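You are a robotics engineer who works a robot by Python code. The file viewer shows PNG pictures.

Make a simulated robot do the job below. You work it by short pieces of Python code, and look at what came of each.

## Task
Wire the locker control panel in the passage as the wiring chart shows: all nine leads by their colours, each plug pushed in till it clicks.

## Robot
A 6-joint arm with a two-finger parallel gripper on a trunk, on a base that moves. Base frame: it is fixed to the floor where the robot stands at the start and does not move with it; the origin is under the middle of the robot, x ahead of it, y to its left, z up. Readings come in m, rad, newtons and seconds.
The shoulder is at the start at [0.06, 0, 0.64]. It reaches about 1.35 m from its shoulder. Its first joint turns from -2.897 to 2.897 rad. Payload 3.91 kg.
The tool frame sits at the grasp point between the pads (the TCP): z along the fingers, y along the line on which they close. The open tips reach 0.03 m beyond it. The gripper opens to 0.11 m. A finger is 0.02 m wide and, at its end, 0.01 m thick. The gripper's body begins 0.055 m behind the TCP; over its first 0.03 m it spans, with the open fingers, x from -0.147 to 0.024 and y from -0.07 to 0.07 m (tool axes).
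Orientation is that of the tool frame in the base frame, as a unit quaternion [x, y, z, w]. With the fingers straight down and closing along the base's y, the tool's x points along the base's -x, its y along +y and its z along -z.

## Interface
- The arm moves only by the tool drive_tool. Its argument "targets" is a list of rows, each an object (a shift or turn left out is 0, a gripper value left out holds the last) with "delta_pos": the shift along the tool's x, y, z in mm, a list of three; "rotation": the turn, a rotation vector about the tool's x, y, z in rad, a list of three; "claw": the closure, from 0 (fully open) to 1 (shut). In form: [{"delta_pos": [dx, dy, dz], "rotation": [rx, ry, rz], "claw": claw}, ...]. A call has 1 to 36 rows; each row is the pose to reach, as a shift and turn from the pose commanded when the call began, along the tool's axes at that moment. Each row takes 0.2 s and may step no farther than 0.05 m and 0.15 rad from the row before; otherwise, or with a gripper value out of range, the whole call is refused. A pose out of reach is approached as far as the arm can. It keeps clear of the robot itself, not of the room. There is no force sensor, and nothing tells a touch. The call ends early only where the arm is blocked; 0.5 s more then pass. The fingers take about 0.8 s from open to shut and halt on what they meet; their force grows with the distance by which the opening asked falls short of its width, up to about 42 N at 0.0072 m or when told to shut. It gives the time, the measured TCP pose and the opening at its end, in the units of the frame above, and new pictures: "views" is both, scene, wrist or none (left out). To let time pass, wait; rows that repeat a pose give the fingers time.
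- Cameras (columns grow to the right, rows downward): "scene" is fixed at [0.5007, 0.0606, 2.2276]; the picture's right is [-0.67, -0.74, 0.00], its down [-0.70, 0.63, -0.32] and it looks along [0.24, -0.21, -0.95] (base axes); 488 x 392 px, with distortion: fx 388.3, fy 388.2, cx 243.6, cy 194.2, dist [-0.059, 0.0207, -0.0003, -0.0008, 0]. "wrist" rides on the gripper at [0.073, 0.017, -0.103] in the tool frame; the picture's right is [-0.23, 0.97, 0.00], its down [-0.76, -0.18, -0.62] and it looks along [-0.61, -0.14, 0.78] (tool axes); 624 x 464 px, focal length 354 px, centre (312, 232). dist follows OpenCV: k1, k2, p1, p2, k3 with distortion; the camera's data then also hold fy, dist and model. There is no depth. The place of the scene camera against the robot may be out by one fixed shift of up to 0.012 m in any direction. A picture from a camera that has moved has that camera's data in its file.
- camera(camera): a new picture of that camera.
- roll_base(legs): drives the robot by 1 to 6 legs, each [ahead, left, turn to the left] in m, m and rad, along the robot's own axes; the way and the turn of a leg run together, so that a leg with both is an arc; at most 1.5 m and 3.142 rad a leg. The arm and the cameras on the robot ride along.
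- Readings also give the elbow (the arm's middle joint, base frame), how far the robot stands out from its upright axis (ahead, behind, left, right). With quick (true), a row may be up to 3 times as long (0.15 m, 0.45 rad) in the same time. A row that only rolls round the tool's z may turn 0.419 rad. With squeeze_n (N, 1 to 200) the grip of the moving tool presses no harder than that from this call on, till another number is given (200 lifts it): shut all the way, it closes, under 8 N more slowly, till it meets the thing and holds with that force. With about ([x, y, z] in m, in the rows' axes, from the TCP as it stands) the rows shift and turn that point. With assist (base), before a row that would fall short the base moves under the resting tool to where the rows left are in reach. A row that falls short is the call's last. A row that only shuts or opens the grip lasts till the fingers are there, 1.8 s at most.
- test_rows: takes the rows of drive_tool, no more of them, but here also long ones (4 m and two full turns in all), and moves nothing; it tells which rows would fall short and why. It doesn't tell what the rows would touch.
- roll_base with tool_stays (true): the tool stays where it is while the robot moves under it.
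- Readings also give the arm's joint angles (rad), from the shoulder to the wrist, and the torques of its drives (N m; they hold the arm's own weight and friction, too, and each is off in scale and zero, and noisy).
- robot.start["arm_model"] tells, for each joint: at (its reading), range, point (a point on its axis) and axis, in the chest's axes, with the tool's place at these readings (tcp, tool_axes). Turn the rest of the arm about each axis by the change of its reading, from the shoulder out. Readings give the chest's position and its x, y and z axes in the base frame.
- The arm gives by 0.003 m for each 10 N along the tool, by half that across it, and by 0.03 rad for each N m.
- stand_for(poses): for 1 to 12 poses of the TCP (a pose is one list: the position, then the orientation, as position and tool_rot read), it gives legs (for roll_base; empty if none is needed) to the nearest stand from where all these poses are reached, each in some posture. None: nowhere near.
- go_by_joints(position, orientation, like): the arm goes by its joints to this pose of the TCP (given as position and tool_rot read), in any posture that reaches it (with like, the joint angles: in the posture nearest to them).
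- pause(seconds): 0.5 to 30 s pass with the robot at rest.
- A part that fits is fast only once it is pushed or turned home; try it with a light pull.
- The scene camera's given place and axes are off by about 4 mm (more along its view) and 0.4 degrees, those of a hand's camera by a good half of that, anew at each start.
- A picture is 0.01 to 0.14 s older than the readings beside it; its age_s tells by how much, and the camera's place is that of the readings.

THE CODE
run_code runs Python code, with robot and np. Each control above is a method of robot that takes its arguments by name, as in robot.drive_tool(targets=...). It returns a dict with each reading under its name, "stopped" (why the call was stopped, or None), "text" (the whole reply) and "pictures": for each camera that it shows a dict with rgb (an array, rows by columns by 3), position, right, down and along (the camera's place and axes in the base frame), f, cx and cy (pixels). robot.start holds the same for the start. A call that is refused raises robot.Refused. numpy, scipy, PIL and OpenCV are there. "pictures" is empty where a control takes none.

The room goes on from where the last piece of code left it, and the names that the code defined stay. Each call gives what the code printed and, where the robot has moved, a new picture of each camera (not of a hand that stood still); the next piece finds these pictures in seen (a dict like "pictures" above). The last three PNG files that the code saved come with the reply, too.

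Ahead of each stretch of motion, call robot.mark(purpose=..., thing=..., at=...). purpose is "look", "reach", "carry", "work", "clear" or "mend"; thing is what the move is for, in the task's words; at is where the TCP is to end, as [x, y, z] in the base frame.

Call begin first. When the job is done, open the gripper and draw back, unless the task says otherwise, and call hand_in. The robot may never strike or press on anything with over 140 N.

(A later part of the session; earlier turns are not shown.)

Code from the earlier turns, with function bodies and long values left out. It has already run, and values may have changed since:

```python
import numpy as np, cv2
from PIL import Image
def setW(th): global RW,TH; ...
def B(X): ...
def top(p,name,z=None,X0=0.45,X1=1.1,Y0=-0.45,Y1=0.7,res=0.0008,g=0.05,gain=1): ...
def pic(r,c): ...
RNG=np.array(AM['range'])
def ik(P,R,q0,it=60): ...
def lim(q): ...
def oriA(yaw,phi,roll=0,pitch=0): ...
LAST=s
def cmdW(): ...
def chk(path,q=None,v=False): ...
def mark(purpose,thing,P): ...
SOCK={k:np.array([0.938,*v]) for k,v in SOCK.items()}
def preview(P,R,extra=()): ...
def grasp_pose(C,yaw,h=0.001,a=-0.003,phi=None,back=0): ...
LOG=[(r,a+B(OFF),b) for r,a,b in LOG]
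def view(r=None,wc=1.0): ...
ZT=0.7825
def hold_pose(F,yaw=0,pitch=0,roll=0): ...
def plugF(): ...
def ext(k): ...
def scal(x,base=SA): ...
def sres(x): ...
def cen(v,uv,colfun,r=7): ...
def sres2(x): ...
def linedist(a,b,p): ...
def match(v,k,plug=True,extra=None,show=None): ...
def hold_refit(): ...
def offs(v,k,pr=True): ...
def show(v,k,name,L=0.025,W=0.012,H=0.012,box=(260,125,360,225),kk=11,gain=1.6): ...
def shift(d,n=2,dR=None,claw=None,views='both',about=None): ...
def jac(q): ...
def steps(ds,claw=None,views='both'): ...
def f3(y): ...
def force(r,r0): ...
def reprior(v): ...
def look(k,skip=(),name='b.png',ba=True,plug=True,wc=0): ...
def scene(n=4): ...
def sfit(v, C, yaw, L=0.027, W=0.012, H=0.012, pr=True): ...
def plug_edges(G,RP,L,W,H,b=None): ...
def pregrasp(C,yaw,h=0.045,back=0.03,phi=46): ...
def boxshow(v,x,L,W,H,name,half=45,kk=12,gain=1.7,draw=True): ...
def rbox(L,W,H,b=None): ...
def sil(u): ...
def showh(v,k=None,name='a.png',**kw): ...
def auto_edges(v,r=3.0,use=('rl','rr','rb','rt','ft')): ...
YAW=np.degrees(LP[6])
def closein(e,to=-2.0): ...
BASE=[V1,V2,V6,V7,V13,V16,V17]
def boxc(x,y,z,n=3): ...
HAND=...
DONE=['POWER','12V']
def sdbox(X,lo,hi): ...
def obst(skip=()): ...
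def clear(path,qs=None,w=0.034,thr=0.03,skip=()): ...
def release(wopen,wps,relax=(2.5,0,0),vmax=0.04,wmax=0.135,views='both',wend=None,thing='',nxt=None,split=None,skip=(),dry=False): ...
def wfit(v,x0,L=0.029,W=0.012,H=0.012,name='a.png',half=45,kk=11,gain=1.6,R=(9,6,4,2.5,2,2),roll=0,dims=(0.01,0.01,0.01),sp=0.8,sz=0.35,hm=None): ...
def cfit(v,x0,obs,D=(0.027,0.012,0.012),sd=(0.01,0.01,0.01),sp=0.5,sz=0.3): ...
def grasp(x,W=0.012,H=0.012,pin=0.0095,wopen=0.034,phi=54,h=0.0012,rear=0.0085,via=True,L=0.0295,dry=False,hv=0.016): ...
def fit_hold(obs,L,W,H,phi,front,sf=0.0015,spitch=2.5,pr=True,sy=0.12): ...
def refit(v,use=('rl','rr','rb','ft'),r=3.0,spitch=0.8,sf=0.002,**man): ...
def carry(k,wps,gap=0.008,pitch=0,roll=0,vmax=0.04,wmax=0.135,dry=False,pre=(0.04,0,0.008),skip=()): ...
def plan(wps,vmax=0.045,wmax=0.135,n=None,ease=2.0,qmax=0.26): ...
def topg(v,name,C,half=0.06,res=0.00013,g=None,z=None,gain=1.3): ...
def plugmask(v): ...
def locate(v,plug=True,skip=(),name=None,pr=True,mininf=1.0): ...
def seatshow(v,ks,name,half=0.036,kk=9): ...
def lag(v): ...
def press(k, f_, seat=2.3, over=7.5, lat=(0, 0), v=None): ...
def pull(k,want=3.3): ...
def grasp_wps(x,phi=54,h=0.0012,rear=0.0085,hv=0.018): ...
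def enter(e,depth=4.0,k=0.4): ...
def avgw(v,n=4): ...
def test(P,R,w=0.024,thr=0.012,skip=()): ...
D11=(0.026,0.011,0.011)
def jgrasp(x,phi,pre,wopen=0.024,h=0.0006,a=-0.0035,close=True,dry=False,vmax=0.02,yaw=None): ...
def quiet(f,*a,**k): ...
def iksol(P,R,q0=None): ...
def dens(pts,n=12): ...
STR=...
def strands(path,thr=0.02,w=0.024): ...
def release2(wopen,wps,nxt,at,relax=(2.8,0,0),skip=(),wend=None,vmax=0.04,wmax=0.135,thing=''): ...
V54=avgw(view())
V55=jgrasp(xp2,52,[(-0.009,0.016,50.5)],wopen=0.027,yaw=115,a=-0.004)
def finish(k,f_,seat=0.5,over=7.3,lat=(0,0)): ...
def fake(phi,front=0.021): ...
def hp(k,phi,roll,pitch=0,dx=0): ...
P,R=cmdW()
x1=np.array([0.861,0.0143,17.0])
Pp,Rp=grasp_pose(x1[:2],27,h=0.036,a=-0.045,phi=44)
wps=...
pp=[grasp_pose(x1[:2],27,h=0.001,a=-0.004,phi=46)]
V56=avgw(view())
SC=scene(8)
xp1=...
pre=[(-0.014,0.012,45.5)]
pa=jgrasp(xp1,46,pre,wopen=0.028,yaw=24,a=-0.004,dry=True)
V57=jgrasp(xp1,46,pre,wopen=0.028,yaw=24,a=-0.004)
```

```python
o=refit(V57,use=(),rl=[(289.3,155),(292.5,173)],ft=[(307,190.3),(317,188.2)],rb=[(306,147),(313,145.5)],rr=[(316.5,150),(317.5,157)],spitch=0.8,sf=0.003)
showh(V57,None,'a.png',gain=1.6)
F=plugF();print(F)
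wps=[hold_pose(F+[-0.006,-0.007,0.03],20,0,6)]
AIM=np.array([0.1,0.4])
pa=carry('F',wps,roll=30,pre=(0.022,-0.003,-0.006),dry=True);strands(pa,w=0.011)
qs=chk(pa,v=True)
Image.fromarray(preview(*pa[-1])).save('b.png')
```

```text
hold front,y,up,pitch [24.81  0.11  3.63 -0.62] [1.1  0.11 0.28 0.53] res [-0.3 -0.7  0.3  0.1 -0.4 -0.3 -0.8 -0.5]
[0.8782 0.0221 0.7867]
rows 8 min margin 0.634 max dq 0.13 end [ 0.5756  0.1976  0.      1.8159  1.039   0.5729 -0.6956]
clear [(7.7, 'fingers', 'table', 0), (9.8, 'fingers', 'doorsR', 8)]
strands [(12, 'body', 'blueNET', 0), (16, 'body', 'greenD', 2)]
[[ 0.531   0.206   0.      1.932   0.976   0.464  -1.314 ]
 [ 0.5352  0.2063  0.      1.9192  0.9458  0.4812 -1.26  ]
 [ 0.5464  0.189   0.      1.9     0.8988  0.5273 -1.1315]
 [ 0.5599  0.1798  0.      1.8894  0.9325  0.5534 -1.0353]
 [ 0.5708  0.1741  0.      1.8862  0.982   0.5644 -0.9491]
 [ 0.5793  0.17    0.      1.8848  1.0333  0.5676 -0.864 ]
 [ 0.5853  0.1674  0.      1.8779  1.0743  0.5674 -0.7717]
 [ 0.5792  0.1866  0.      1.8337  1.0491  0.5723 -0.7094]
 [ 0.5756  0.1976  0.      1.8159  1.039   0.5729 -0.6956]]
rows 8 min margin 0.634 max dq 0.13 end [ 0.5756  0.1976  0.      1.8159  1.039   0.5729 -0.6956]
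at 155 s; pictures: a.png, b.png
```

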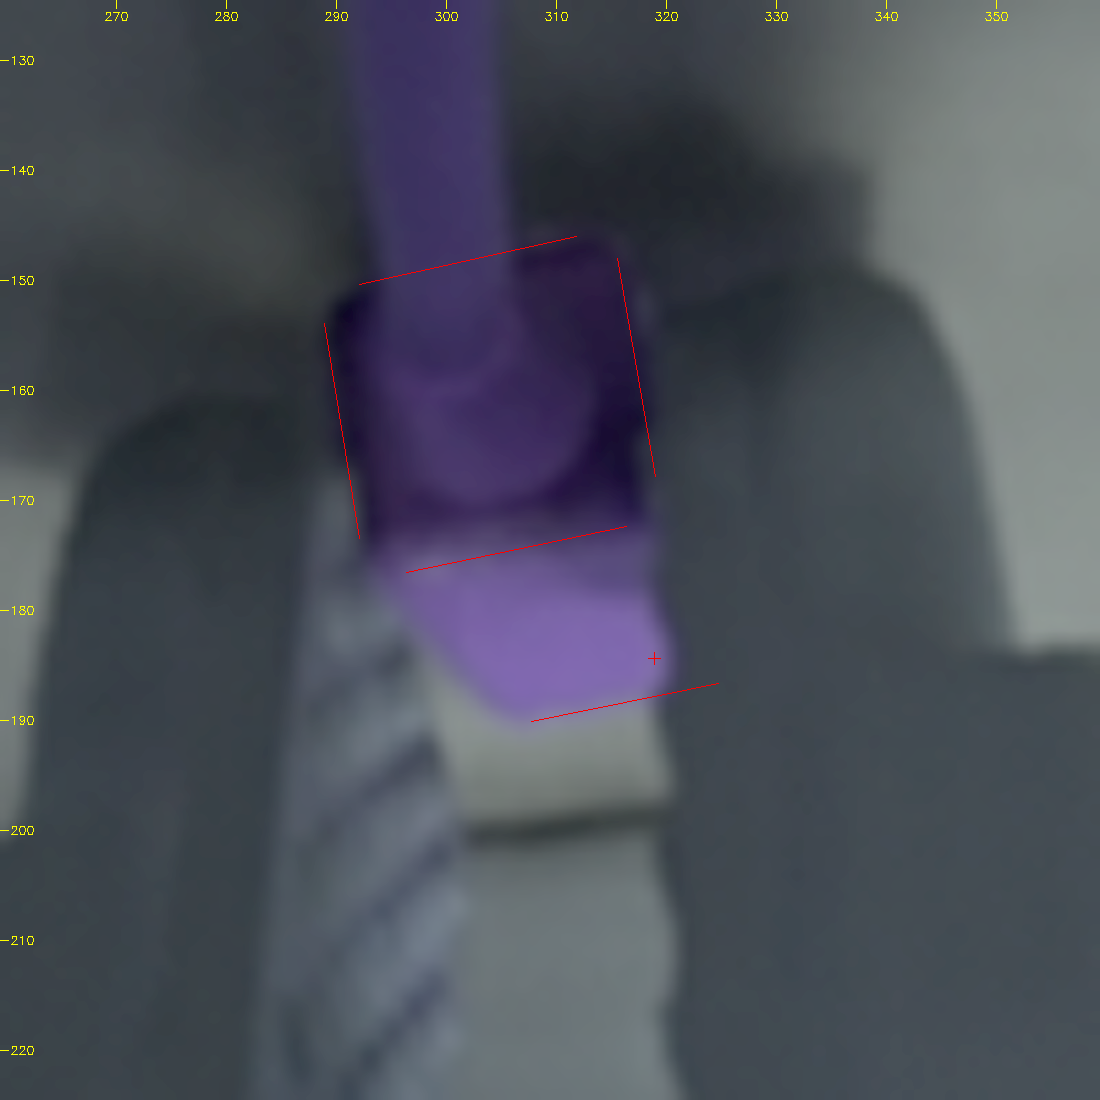

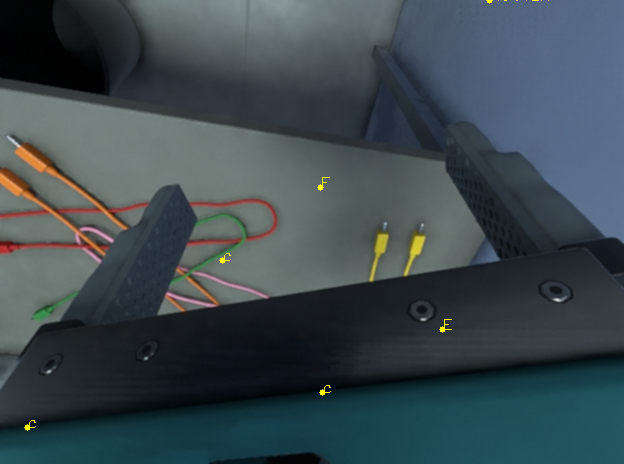

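```python
mark('carry','purple lead, second plug to DOOR F',hold_pose(SOCK['F']-[0.022,0,0],YAW,0,30)[0])
quiet(carry,'F',wps,roll=30,pre=(0.022,-0.003,-0.006))
VIEWS=BASE.copy();v,e,f_,ang=look('F',wc=1);R0=LAST;VS=v
showh(avgw(v),'F','a.png')
```

```text
F tpl [0.2 0.3] inf 8 bad 0.04; ROUTER tpl [0.9 0. ] inf 29 bad 0.01
layout [ 927.2  244.5 1062.7 1036.7  959.7  855.7    5.7    0.1] sd [0.7 0.2 0.3 0.3 0.3 0.3 1.3 0.4]
mount [ 0.88  1.7   1.37  0.07 -0.08  0.18  0.88] [0.36 0.24 0.63 0.06 0.05 0.05 0.22] chi2 67 167
[ 0.6  -0.25 -0.4   0.02 -0.   -0.04] {'F': (-0.0, -0.1), 'ROUTER': (0.0, 0.1)}
tau [1.42, -35.65, 0.42, -19.0, 0.6, -0.49, 0.02]
F tip mm [-7.32 -0.46 -0.38] front mm [-21.32  -0.43  -0.44] yaw,pitch,roll [-0.13 -0.21 29.9 ] pose-cmd [ 0.28 -0.62 -0.88]
at 158 s; pictures: scene, wrist, b.png, a.png
```

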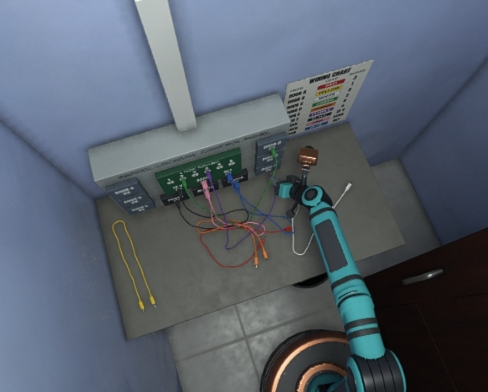

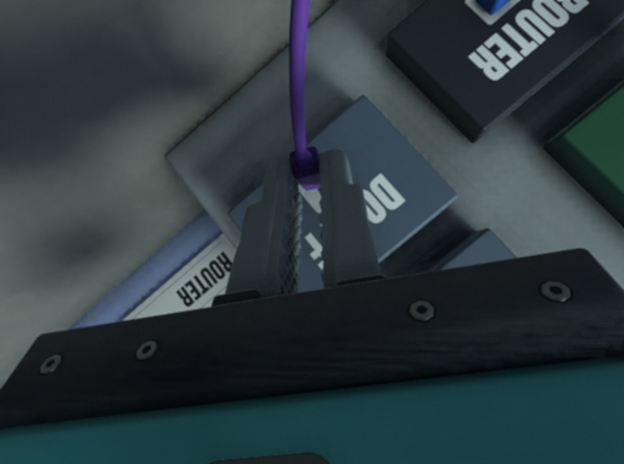

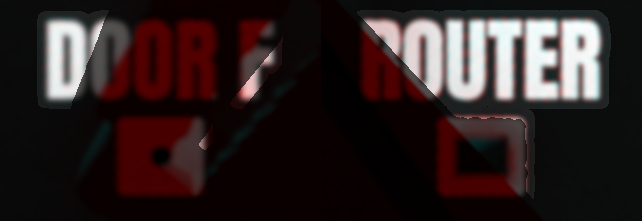

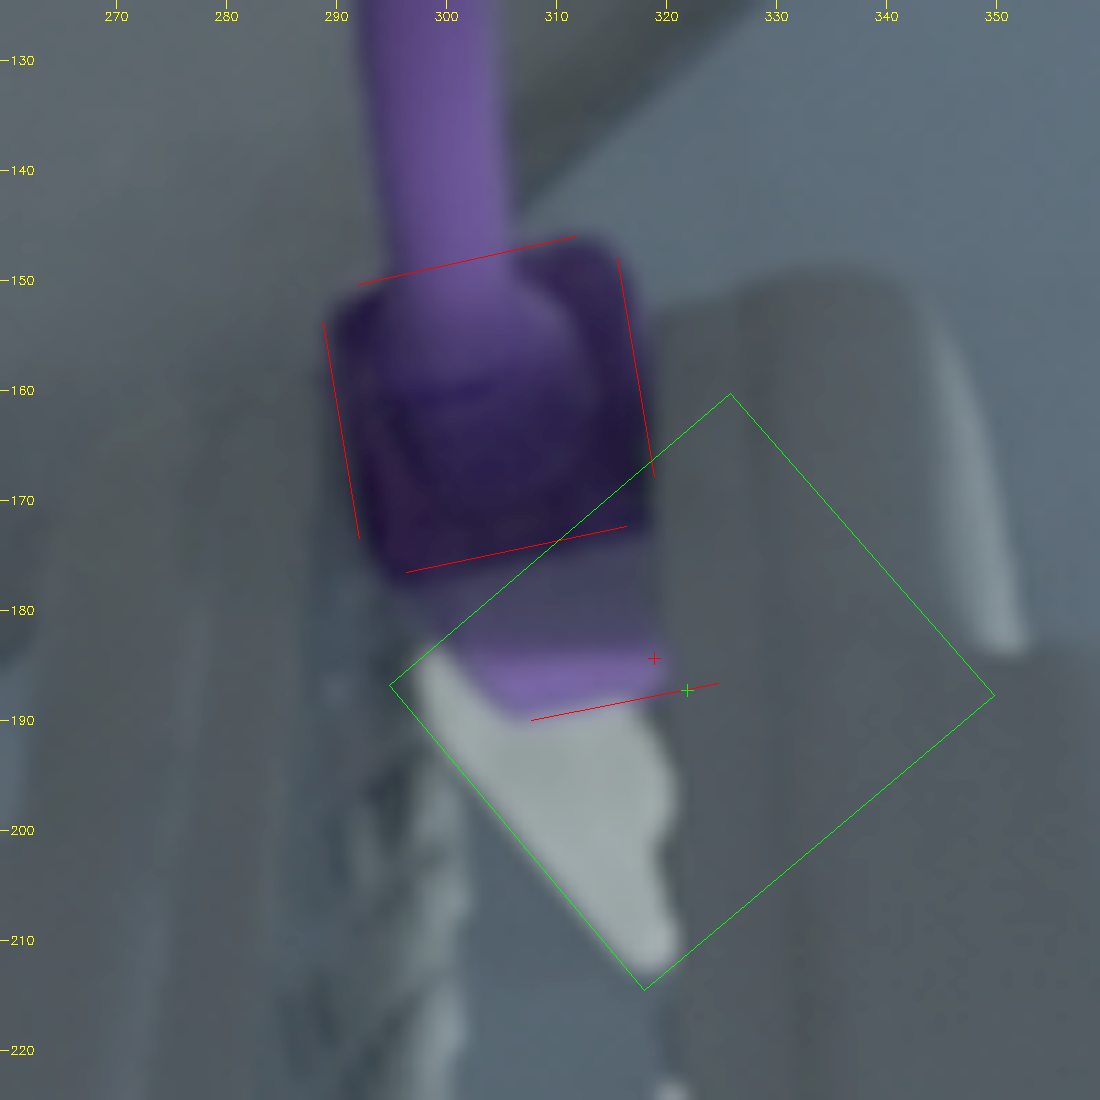

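```python
mark('work','purple lead, second plug into DOOR F',hold_pose(SOCK['F'],YAW,0,30)[0])
AIM=np.array([0.0,0.35])
enter(e,7.0)
v,e,f_,ang=look('F',name=None);print('F',np.round(force(LAST,R0),1))
showh(avgw(v),'F','a.png')
```

```text
cmd [14.32  0.21  0.38]
t 159.3 P [ 0.8797 -0.0132  0.8939] err mm [-2.456  -0.5001 -0.9565] rot err deg [ 0.0335  0.0423 -0.1153] w 0.0108
F tpl [ 0.7 -0.5] inf 7 bad 0.12; ROUTER tpl [ 1.3 -0.6] inf 22 bad 0.01
layout [ 927.   244.6 1062.8 1036.7  959.7  855.7    5.4    0.1] sd [0.7 0.2 0.3 0.3 0.3 0.3 1.2 0.4]
mount [ 0.94  1.77  1.23  0.08 -0.08  0.2   0.93] [0.36 0.24 0.62 0.06 0.05 0.05 0.22] chi2 69 171
[ 0.57 -0.55  0.28 -0.   -0.01 -0.02] {'F': (0.0, 0.0), 'ROUTER': (-0.0, 0.0)}
tau [0.02, -34.63, 0.04, -19.68, 0.87, -0.82, -0.03]
F tip mm [5.24 0.09 0.24] front mm [-8.76  0.11  0.24] yaw,pitch,roll [-0.05 -0.01 29.95] pose-cmd [-1.68 -0.31 -0.45]
F [-4.  -1.4  0.4]
at 159 s; pictures: scene, wrist, a.png
```

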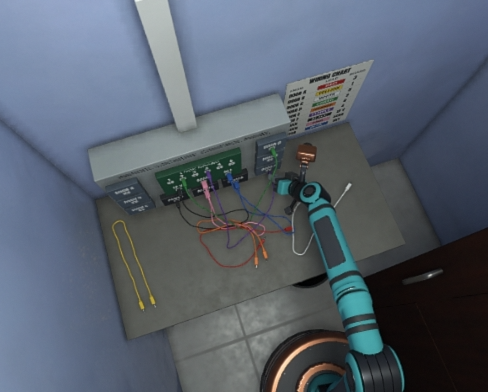

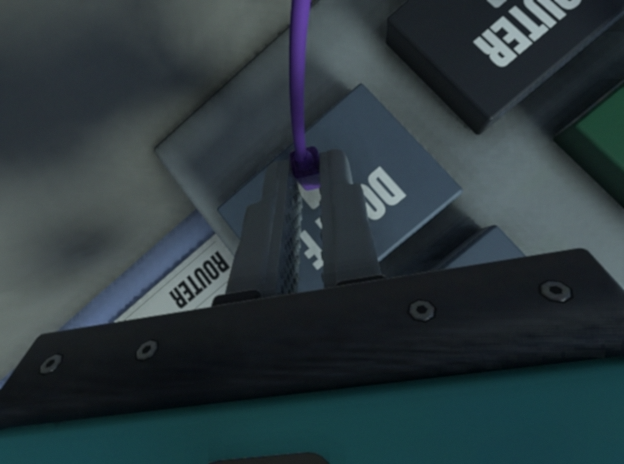

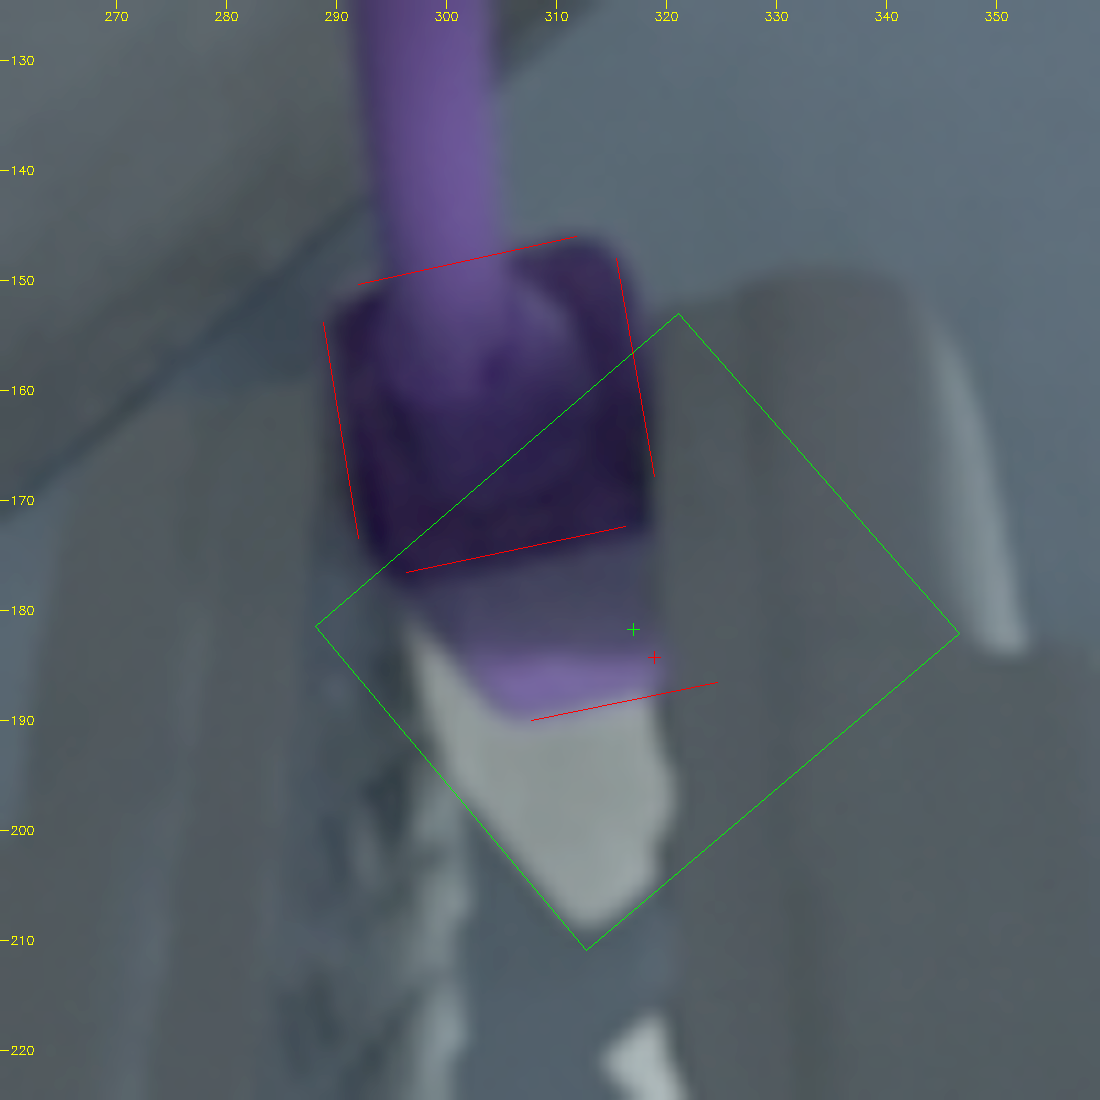

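```python
finish('F',f_,seat=0.8)
```

```text
press 16.0
t 160.8 P [ 0.8904 -0.0133  0.8963] err mm [-7.7412 -0.612   1.4435] rot err deg [-0.1586  0.9436  0.4001] w 0.0108
F tpl [0.4 0.8] inf 7 bad 0.15; ROUTER tpl [0.2 0.7] inf 15 bad 0.00
layout [ 927.   244.6 1062.8 1036.8  959.8  855.8    5.5    0.1] sd [0.7 0.2 0.3 0.3 0.3 0.3 1.2 0.4]
mount [ 0.93  1.74  1.25  0.07 -0.09  0.19  0.92] [0.36 0.23 0.61 0.05 0.05 0.05 0.21] chi2 70 175
[-0.13 -0.32 -0.62  0.01  0.01 -0.01] {'F': (-0.0, -0.0), 'ROUTER': (0.0, 0.0)}
tau [-0.84, -33.38, 0.81, -30.62, 3.1, -4.68, -0.12]
F tip mm [15.27  0.34  0.17] front mm [1.27 0.23 0.41] yaw,pitch,roll [ 0.44  0.99 29.88] pose-cmd [-7.06 -0.51  0.48]
F [-29.8  -2.1  -4.7]
pull -10.9
t 161.8 P [ 0.8893 -0.0133  0.8945] err mm [ 2.0406 -0.5848 -0.3565] rot err deg [-0.1154 -0.2182 -0.2782] w 0.0108
F tpl [ 0.4 -0.2] inf 8 bad 0.14; ROUTER tpl [ 0.5 -0.3] inf 15 bad 0.01
layout [ 927.   244.6 1062.8 1036.8  959.8  855.8    5.5    0.1] sd [0.7 0.2 0.3 0.3 0.3 0.3 1.1 0.4]
mount [ 0.96  1.75  1.18  0.07 -0.09  0.19  0.94] [0.36 0.22 0.6  0.05 0.05 0.05 0.21] chi2 71 179
[ 0.1  -0.38  0.17  0.02 -0.   -0.01] {'F': (-0.0, -0.0), 'ROUTER': (0.0, 0.0)}
tau [-0.07, -37.95, 1.08, -18.28, 0.55, 0.11, -0.09]
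F tip mm [14.76  0.07  0.38] front mm [0.76 0.12 0.33] yaw,pitch,roll [-0.21 -0.22 29.93] pose-cmd [ 2.61 -0.11 -0.43]
F [ 3.9 -1.5 -1.2]
moved on pull mm -0.512477928692436
at 162 s; pictures: scene, wrist, a.png, b.png
```

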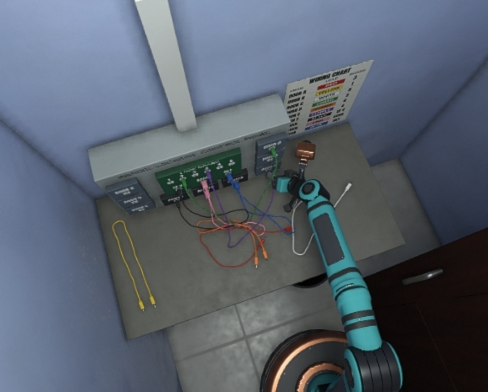

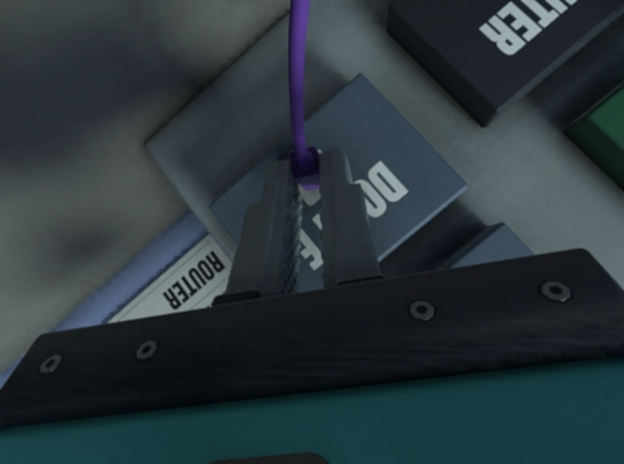

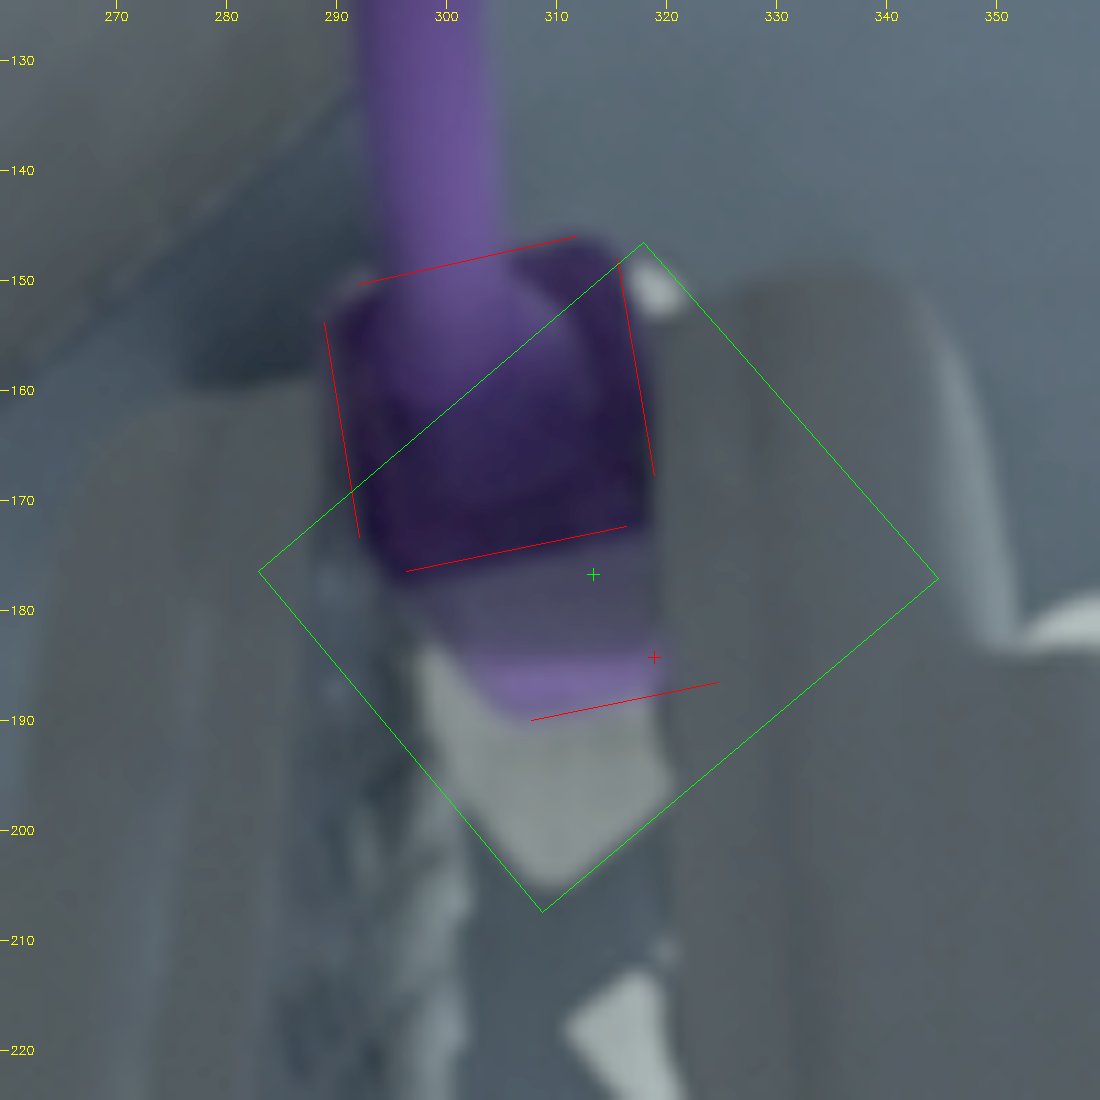

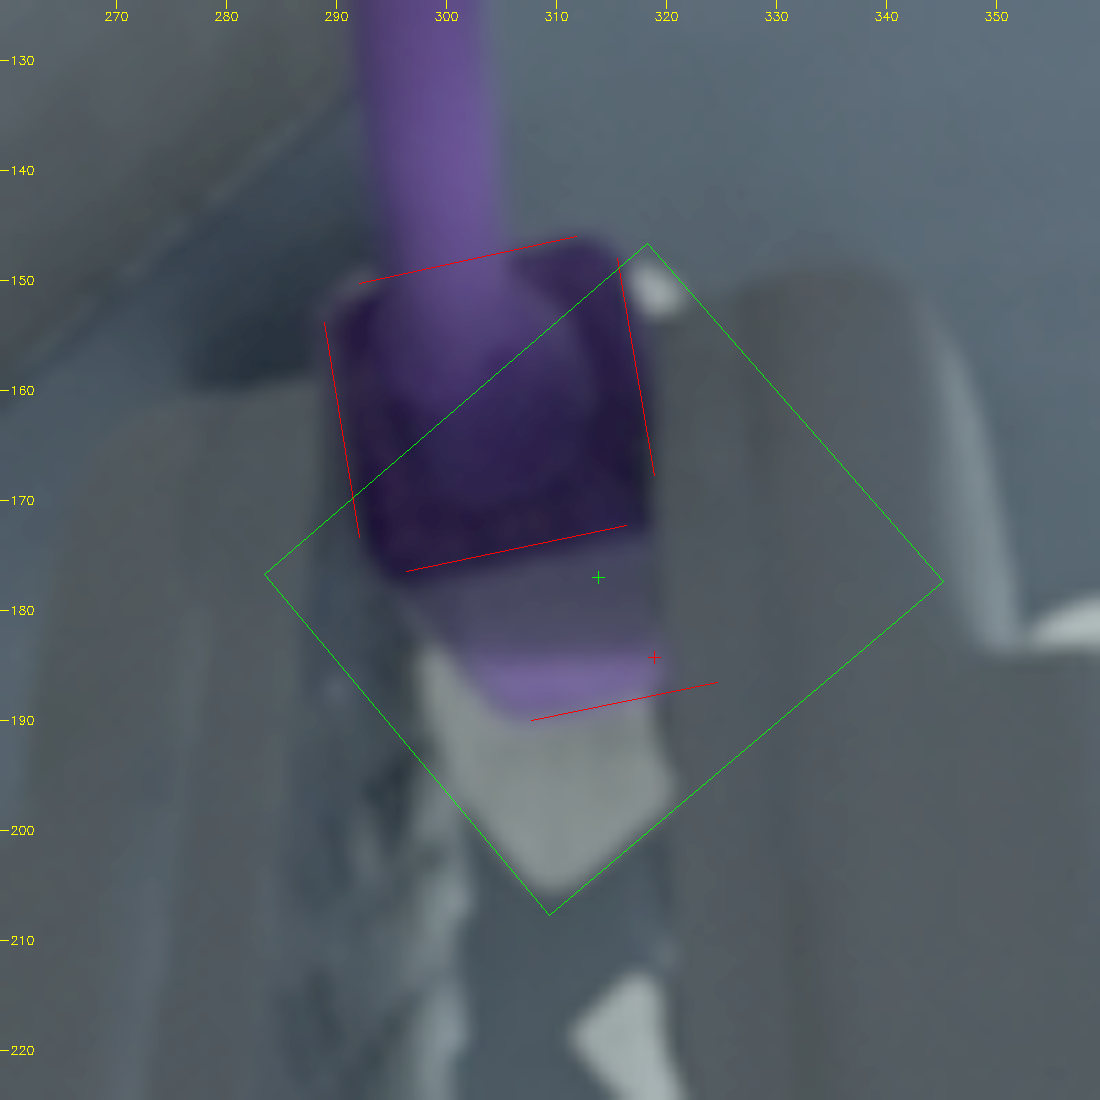

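```python
steps([(-1.0,0,0),(-1.9,0,0)])
v,e,f_,ang=look('F',name=None);print('F',np.round(force(LAST,R0),1))
```

```text
t 162.3 P [ 0.889  -0.0131  0.8943] err mm [ 3.6373 -0.3791 -0.5565] rot err deg [-0.1521 -0.571  -0.4118] w 0.0108
F tpl [0.8 0.2] inf 8 bad 0.13; ROUTER tpl [1.1 0.1] inf 16 bad 0.01
layout [ 926.9  244.7 1062.9 1036.8  959.8  855.8    5.5    0.1] sd [0.7 0.2 0.3 0.3 0.3 0.3 1.1 0.4]
mount [ 0.99  1.76  1.11  0.07 -0.09  0.19  0.96] [0.35 0.22 0.59 0.05 0.05 0.05 0.21] chi2 73 183
[ 0.29 -0.74 -0.29  0.02 -0.   -0.03] {'F': (-0.0, -0.0), 'ROUTER': (0.0, 0.0)}
tau [1.4, -38.83, 0.53, -15.29, 0.17, 1.0, 0.03]
F tip mm [14.76  0.03  0.36] front mm [0.76 0.12 0.23] yaw,pitch,roll [-0.4  -0.55 29.89] pose-cmd [ 4.24  0.1  -0.7 ]
F [11.  -0.5 -0.5]
at 162 s; pictures: scene, wrist
```

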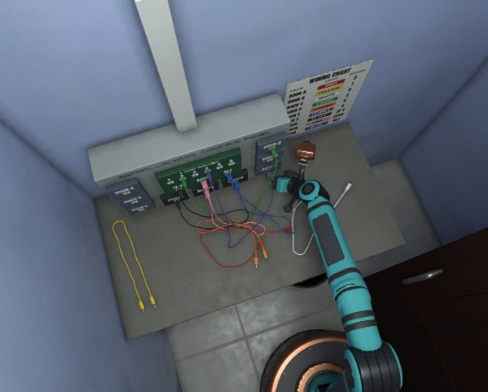

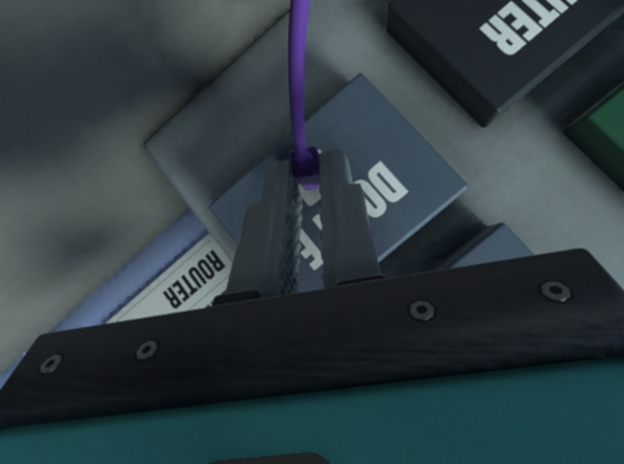

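```python
DONE.append('F')
SC=scene(24);SCf=SC
top(SC,'a.png',X0=0.56,X1=0.92,Y0=-0.08,Y1=0.38,res=0.0003,gain=1.3)
top(SC,'b.png',gain=1.3)
```

```text
at 162 s; pictures: a.png, b.png
```

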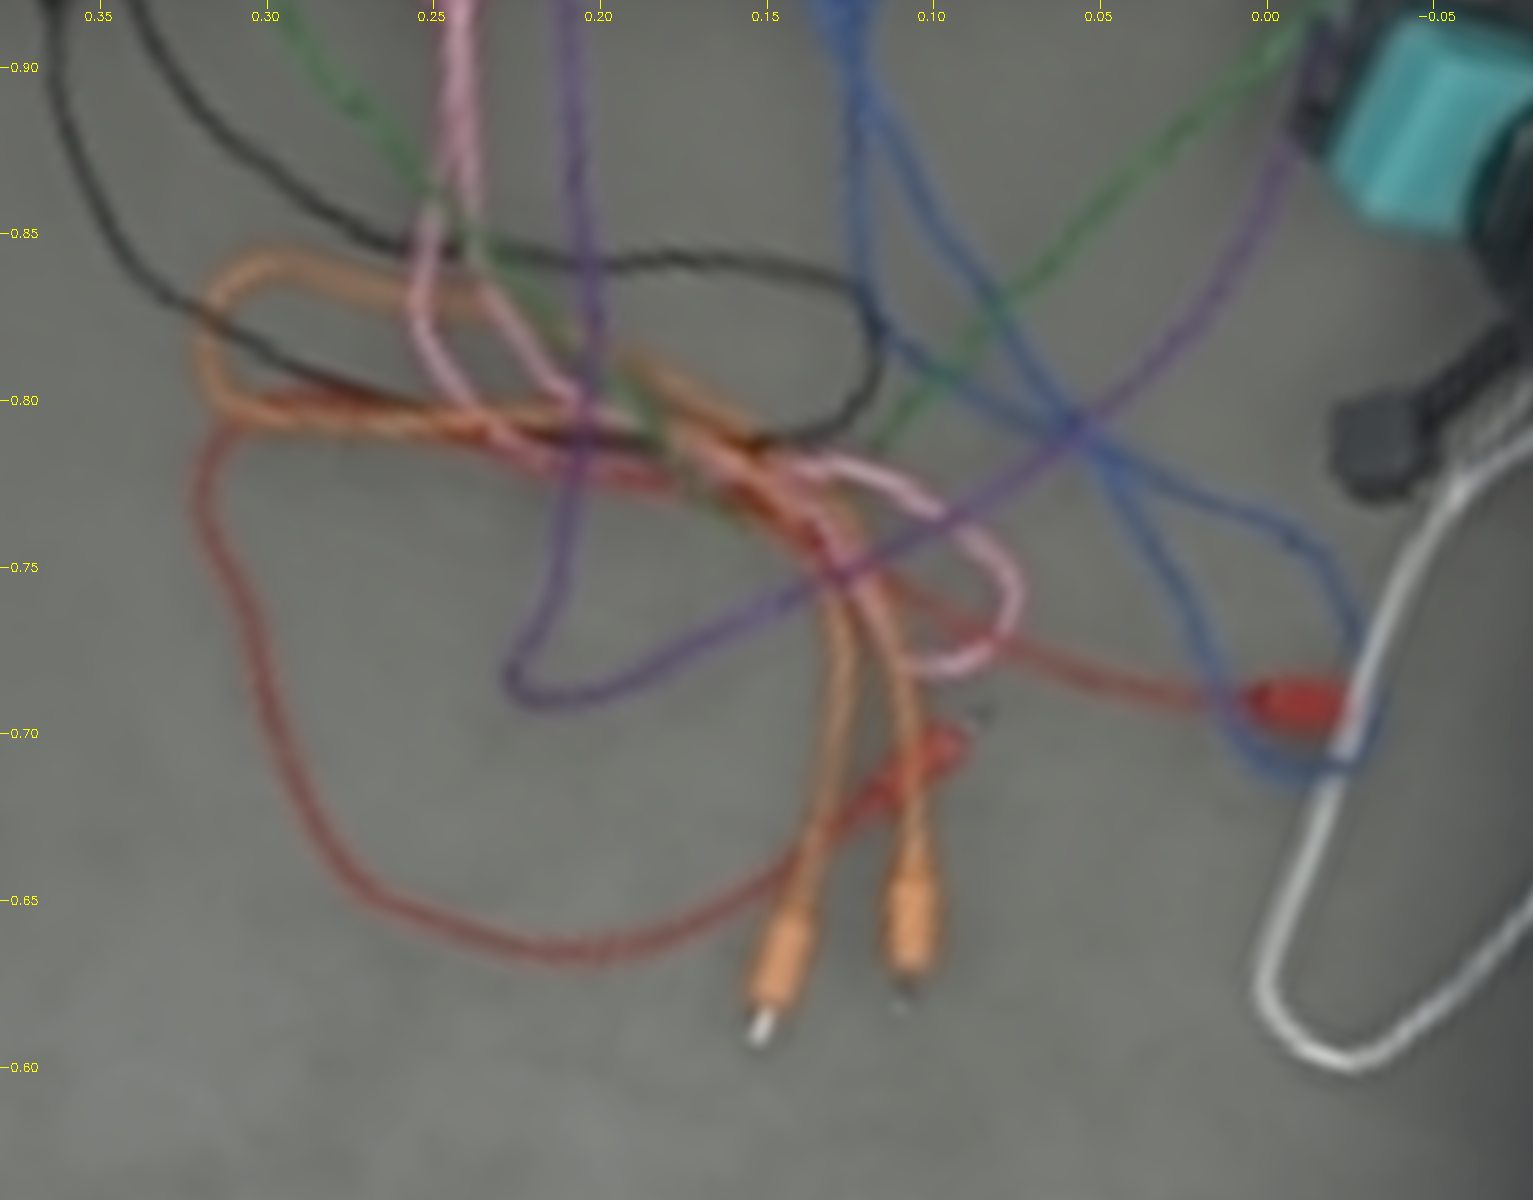

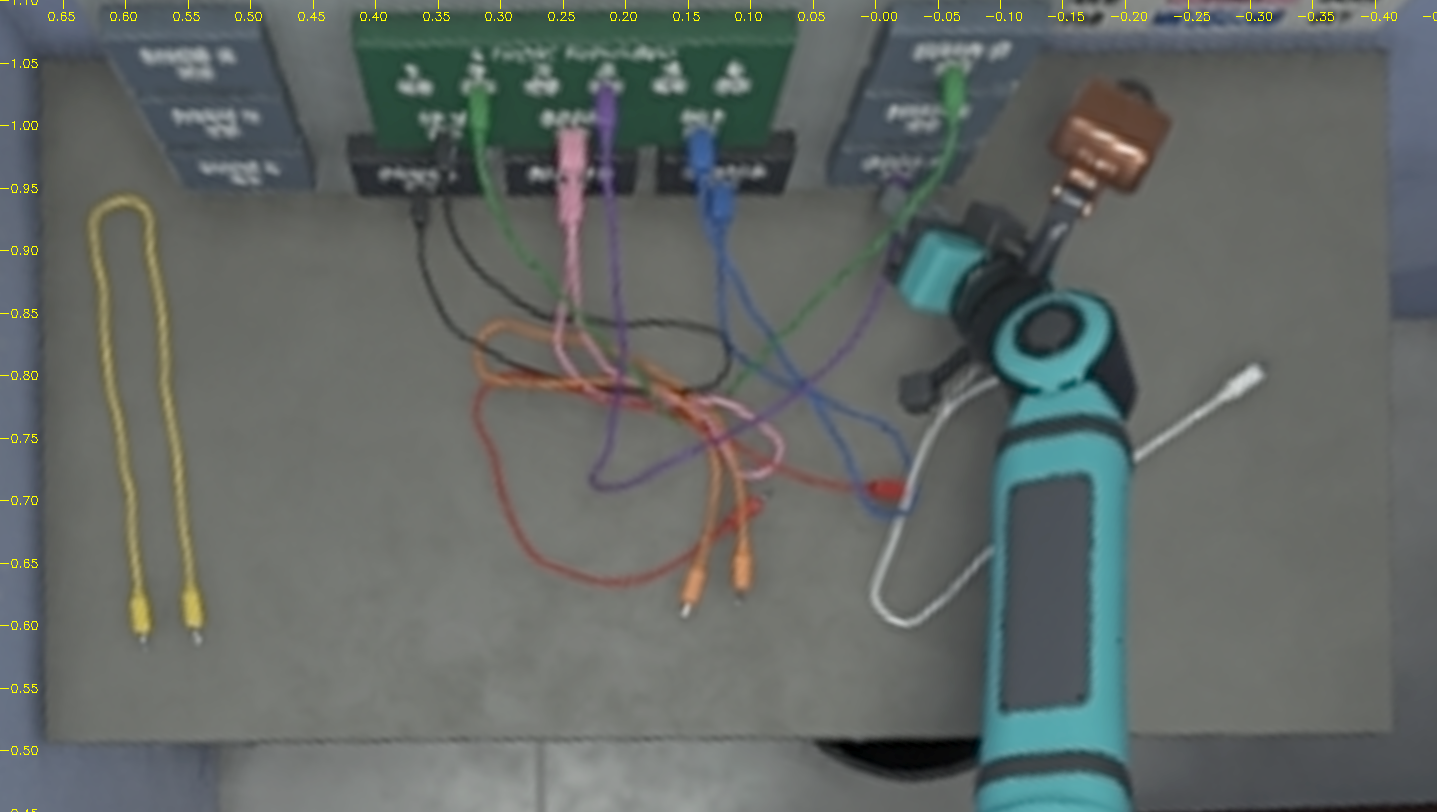

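```python
print(RNG)
o1=sfit(SC,(0.632,0.147),162,W=0.011,H=0.011);o2=sfit(SC,(0.643,0.107),178,W=0.011,H=0.011);r1=sfit(SC,(0.709,-0.012),-90,W=0.011,H=0.011)
qn=np.array([0.3,0.1,0,1.7,0,0.9,0.0])
def turnq(C,yaw,phi,h=0.001):
    q=qn.copy()
    for y in np.linspace(0,yaw,14):
        P,R=grasp_pose(C[:2],y,h=h+0.1*(1-y/yaw),a=-0.004,phi=20+(phi-20)*y/yaw);q,e=ik(B(P),RW@R,q,40)
    return P,R,q,e
for nm,C,ys in(('o2',o2,(140,155,175,-185,-170)),('o1',o1,(135,150,162)),('r1',r1,(-90,-105))):
    for yaw in ys:
        for phi in(25,32,40):
            P,R,q,e=turnq(C,yaw,phi)
            c=[x[:3] for x in quiet(clear,[(P,R)],np.array([q,q]),w=0.024,thr=0.03) if x[1]!='fingers']
            X=P+HAND['cam']@R.T
            print(nm,yaw,phi,np.round(q,2),'lim %.2f'%lim(q),'e %.0e'%e,c,'cam',np.round(X.mean(0)[:2],3),'%.3f'%(X[:,2].min()-ZT))
c=cv2.resize(V54['rgb'][30:300,260:560],None,fx=4,fy=4,interpolation=cv2.INTER_CUBIC)[::-1,::-1];Image.fromarray(c).save('a.png')
c=cv2.resize(V55['rgb'][80:300,280:600],None,fx=4,fy=4,interpolation=cv2.INTER_CUBIC)[::-1,::-1];Image.fromarray(c).save('b.png')
```

```text
[[-2.8623  2.8623]
 [-1.4661  2.0595]
 [ 0.      0.    ]
 [ 0.0349  2.5656]
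 [-2.8623  2.8623]
 [-2.0071  2.0071]
 [-3.002   3.002 ]]
scene fit [  0.6312   0.1458 164.1204]
scene fit [  0.6441   0.1065 178.0526]
scene fit [  0.7087  -0.0085 -92.3636]
o2 140 25 [ 0.38  0.19  0.    1.87  0.29  1.43 -2.5 ] lim 0.50 e 3e-10 [] cam [0.73 0.01] 0.084
o2 140 32 [ 0.4   0.22  0.    1.84  0.35  1.52 -2.53] lim 0.47 e 4e-10 [] cam [0.738 0.003] 0.069
o2 140 40 [ 0.43  0.27  0.    1.82  0.42  1.63 -2.56] lim 0.38 e 6e-10 [] cam [ 0.746 -0.004] 0.051
o2 155 25 [ 0.35  0.21  0.    1.84  0.2   1.49 -2.7 ] lim 0.30 e 5e-10 [] cam [0.752 0.035] 0.084
o2 155 32 [ 0.37  0.25  0.    1.8   0.25  1.59 -2.72] lim 0.28 e 7e-10 [] cam [0.762 0.031] 0.069
o2 155 40 [ 0.38  0.3   0.    1.77  0.29  1.71 -2.73] lim 0.27 e 1e-09 [] cam [0.771 0.026] 0.051
o2 175 25 [ 0.3   0.23  0.    1.81  0.08  1.53 -2.97] lim 0.03 e 6e-10 [] cam [0.77  0.076] 0.084
o2 175 32 [ 0.31  0.27  0.    1.77  0.1   1.64 -2.97] lim 0.03 e 9e-10 [(20.2, 'gopro', 'forearm')] cam [0.781 0.075] 0.069
o2 175 40 [ 0.32  0.33  0.    1.73  0.12  1.77 -2.98] lim 0.02 e 1e-09 [(5.8, 'gopro', 'forearm')] cam [0.791 0.075] 0.051
o2 -185 25 [0.3  0.23 0.   1.81 0.08 1.53 3.32] lim -0.31 e 7e-06 [] cam [0.77  0.076] 0.084
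o2 -185 32 [0.31 0.27 0.   1.77 0.1  1.64 3.31] lim -0.31 e 1e-05 [(20.2, 'gopro', 'forearm')] cam [0.781 0.075] 0.069
o2 -185 40 [0.32 0.33 0.   1.73 0.12 1.77 3.3 ] lim -0.30 e 9e-10 [(5.8, 'gopro', 'forearm')] cam [0.791 0.075] 0.051
o2 -170 25 [ 0.27  0.23  0.    1.81 -0.01  1.54  3.11] lim -0.11 e 9e-06 [(23.6, 'gopro', 'forearm')] cam [0.773 0.11 ] 0.084
o2 -170 32 [ 0.27  0.28  0.    1.77 -0.02  1.65  3.11] lim -0.11 e 6e-10 [(9.7, 'gopro', 'forearm')] cam [0.784 0.112] 0.069
o2 -170 40 [ 0.27  0.33  0.    1.73 -0.02  1.78  3.12] lim -0.11 e 9e-10 [(-6.6, 'gopro', 'forearm')] cam [0.795 0.114] 0.051
o1 135 25 [ 0.33  0.16  0.    1.9   0.33  1.38 -2.39] lim 0.62 e 3e-10 [] cam [0.708 0.042] 0.084
o1 135 32 [ 0.36  0.2   0.    1.88  0.41  1.47 -2.43] lim 0.54 e 4e-10 [] cam [0.716 0.034] 0.069
o1 135 40 [ 0.39  0.24  0.    1.86  0.48  1.57 -2.46] lim 0.44 e 5e-10 [] cam [0.723 0.027] 0.051
o1 150 25 [ 0.3   0.19  0.    1.87  0.26  1.45 -2.58] lim 0.42 e 4e-10 [] cam [0.732 0.066] 0.084
o1 150 32 [ 0.32  0.23  0.    1.84  0.31  1.55 -2.61] lim 0.39 e 6e-10 [] cam [0.742 0.06 ] 0.069
o1 150 40 [ 0.34  0.27  0.    1.81  0.37  1.66 -2.63] lim 0.35 e 8e-10 [] cam [0.751 0.055] 0.051
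o1 162 25 [ 0.27  0.2   0.    1.85  0.19  1.49 -2.74] lim 0.26 e 5e-10 [] cam [0.747 0.088] 0.084
o1 162 32 [ 0.29  0.25  0.    1.81  0.23  1.6  -2.76] lim 0.24 e 8e-10 [] cam [0.757 0.085] 0.069
o1 162 40 [ 0.31  0.3   0.    1.78  0.27  1.72 -2.77] lim 0.23 e 1e-09 [(27.8, 'gopro', 'forearm')] cam [0.767 0.082] 0.051
r1 -90 25 [ 0.32  0.18  0.    1.88 -0.47  1.17  1.87] lim 0.69 e 5e-06 [] cam [0.728 0.119] 0.084
r1 -90 32 [ 0.28  0.19  0.    1.89 -0.6   1.21  1.96] lim 0.68 e 9e-06 [] cam [0.728 0.13 ] 0.069
r1 -90 40 [ 0.24  0.21  0.    1.9  -0.72  1.27  2.05] lim 0.67 e 3e-10 [] cam [0.728 0.141] 0.051
r1 -105 25 [ 0.33  0.22  0.    1.83 -0.43  1.28  2.08] lim 0.73 e 7e-06 [] cam [0.76 0.11] 0.084
r1 -105 32 [ 0.29  0.24  0.    1.82 -0.53  1.34  2.14] lim 0.66 e 9e-06 [] cam [0.763 0.121] 0.069
r1 -105 40 [ 0.25  0.27  0.    1.82 -0.64  1.42  2.21] lim 0.59 e 2e-10 [] cam [0.766 0.131] 0.051
at 162 s; pictures: a.png, b.png
```

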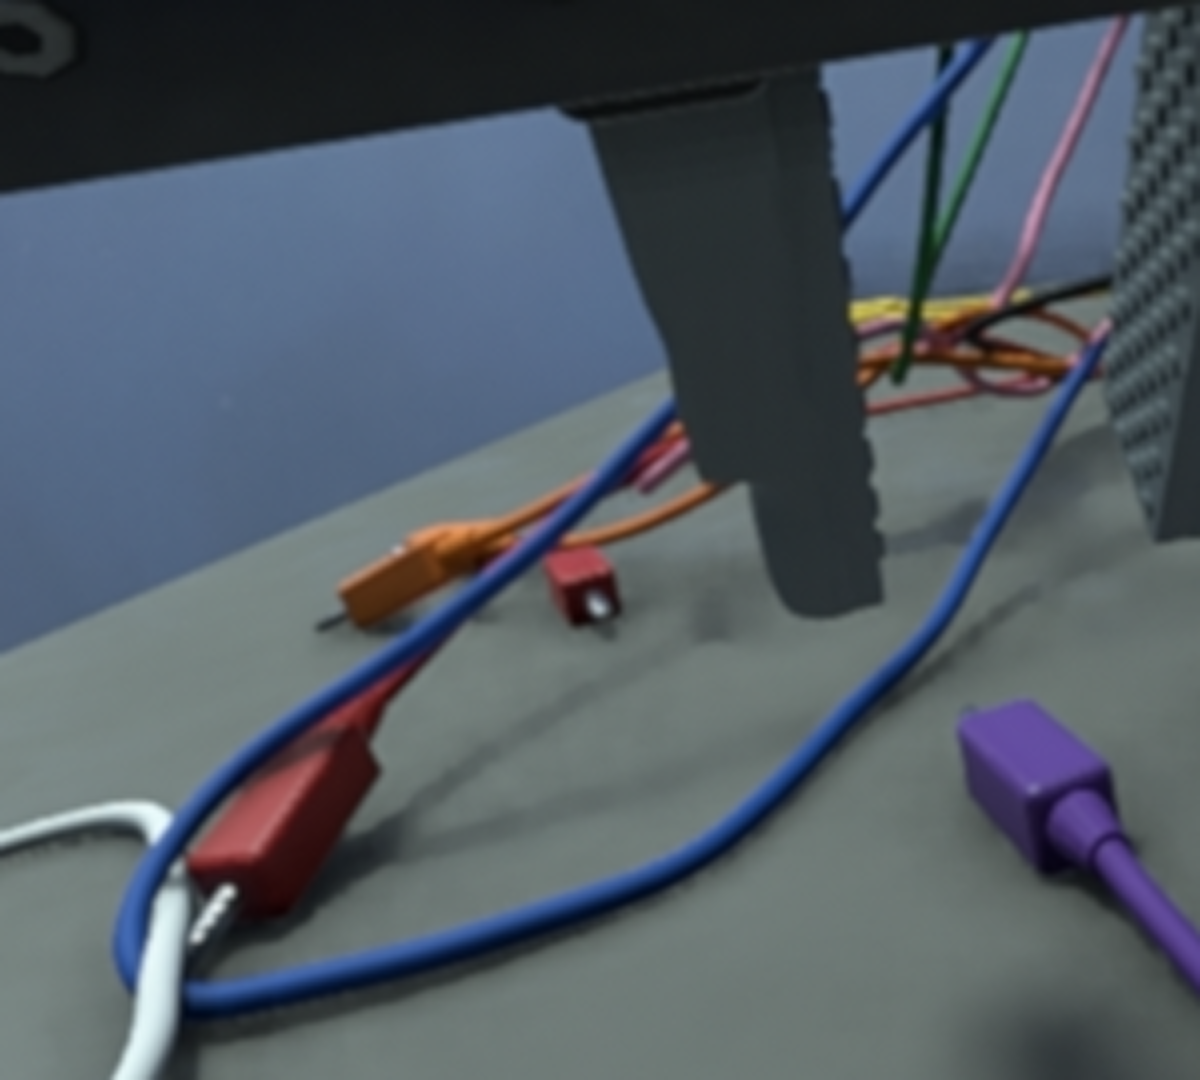

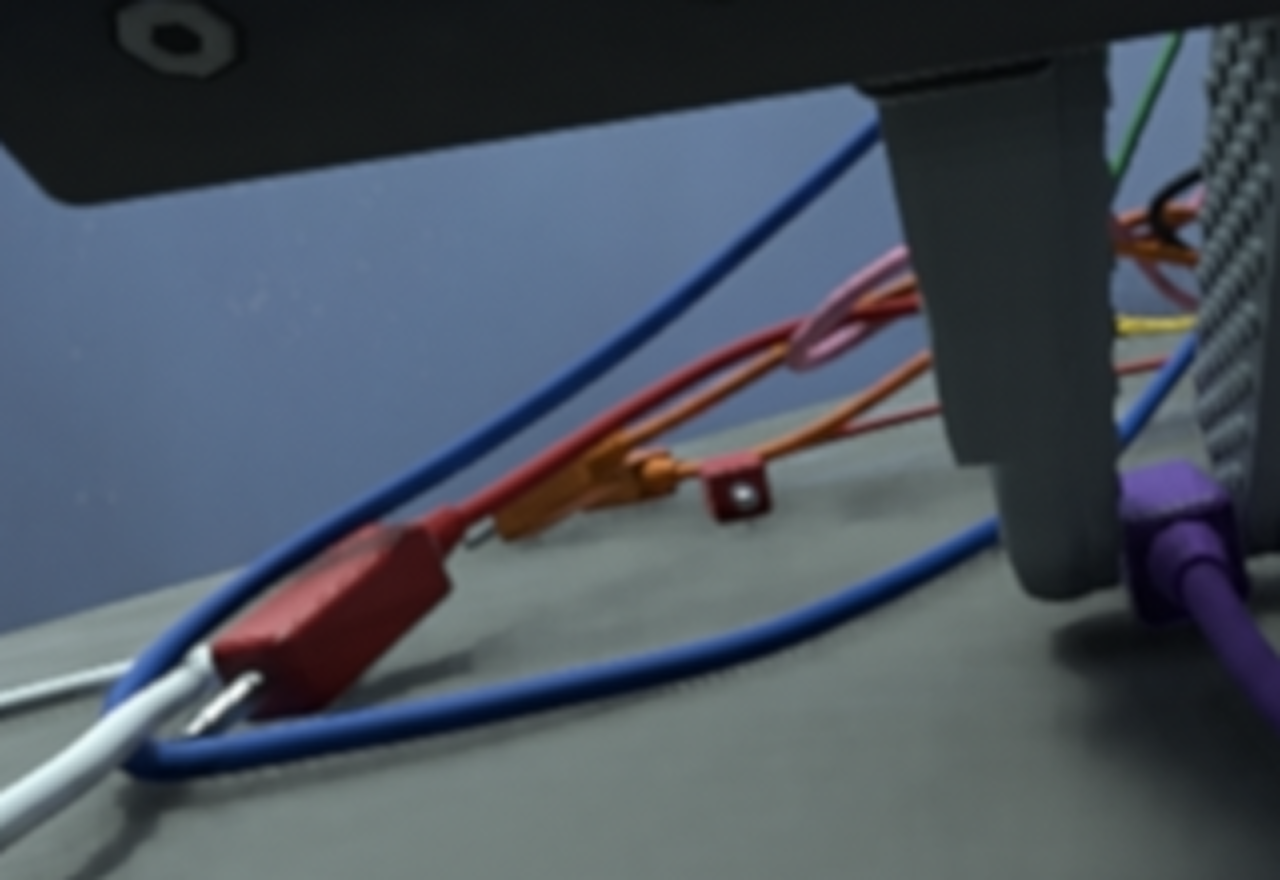

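```python
ims=[pic(l[0],'scene')['rgb'].astype(float) for l in LOG if 145<l[0]['t']<150]
S2=dict(SC);S2['rgb']=np.mean(ims,0).astype(np.uint8)
top(S2,'a.png',X0=0.58,X1=0.86,Y0=-0.36,Y1=0.04,res=0.0003,gain=1.0)
w1=sfit(S2,(0.742,-0.19),-132,W=0.011,H=0.011);w2=sfit(S2,(0.793,-0.293),-55,W=0.011,H=0.011)
for yaw in(-132,-122):
    for phi in(32,40,46):
        P,R,q,e=turnq(w1,yaw,phi)
        c=[x[:3] for x in quiet(clear,[(P,R)],np.array([q,q]),w=0.024,thr=0.04) if x[1]!='fingers']
        X=P+HAND['cam']@R.T
        print(yaw,phi,np.round(q,2),'lim %.2f'%lim(q),'e %.0e'%e,c,'cam',np.round(X.mean(0)[:2],3),'%.3f'%(X[:,2].min()-ZT))
```

```text
scene fit [   0.7418   -0.1904 -137.9241]
scene fit [  0.7952  -0.2948 -53.9585]
-132 32 [ 0.57  0.38  0.    1.63 -0.46  1.48  2.27] lim 0.53 e 3e-10 [] cam [ 0.849 -0.1  ] 0.069
-132 40 [ 0.54  0.41  0.    1.61 -0.56  1.57  2.3 ] lim 0.44 e 4e-10 [(36.7, 'wrist', 'doorsR'), (38.3, 'gopro', 'forearm')] cam [ 0.856 -0.092] 0.051
-132 46 [ 0.53  0.44  0.    1.6  -0.63  1.63  2.32] lim 0.37 e 4e-10 [(18.4, 'wrist', 'doorsR'), (31.6, 'gopro', 'forearm'), (36.0, 'cam', 'table')] cam [ 0.86  -0.088] 0.036
-122 32 [ 0.56  0.35  0.    1.67 -0.52  1.4   2.14] lim 0.61 e 3e-10 [] cam [ 0.832 -0.083] 0.069
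-122 40 [ 0.53  0.37  0.    1.66 -0.62  1.47  2.19] lim 0.54 e 3e-10 [] cam [ 0.837 -0.074] 0.051
-122 46 [ 0.51  0.4   0.    1.66 -0.7   1.53  2.23] lim 0.48 e 3e-10 [(36.0, 'cam', 'table'), (39.8, 'wrist', 'doorsR')] cam [ 0.84  -0.069] 0.036
at 162 s; pictures: a.png
```

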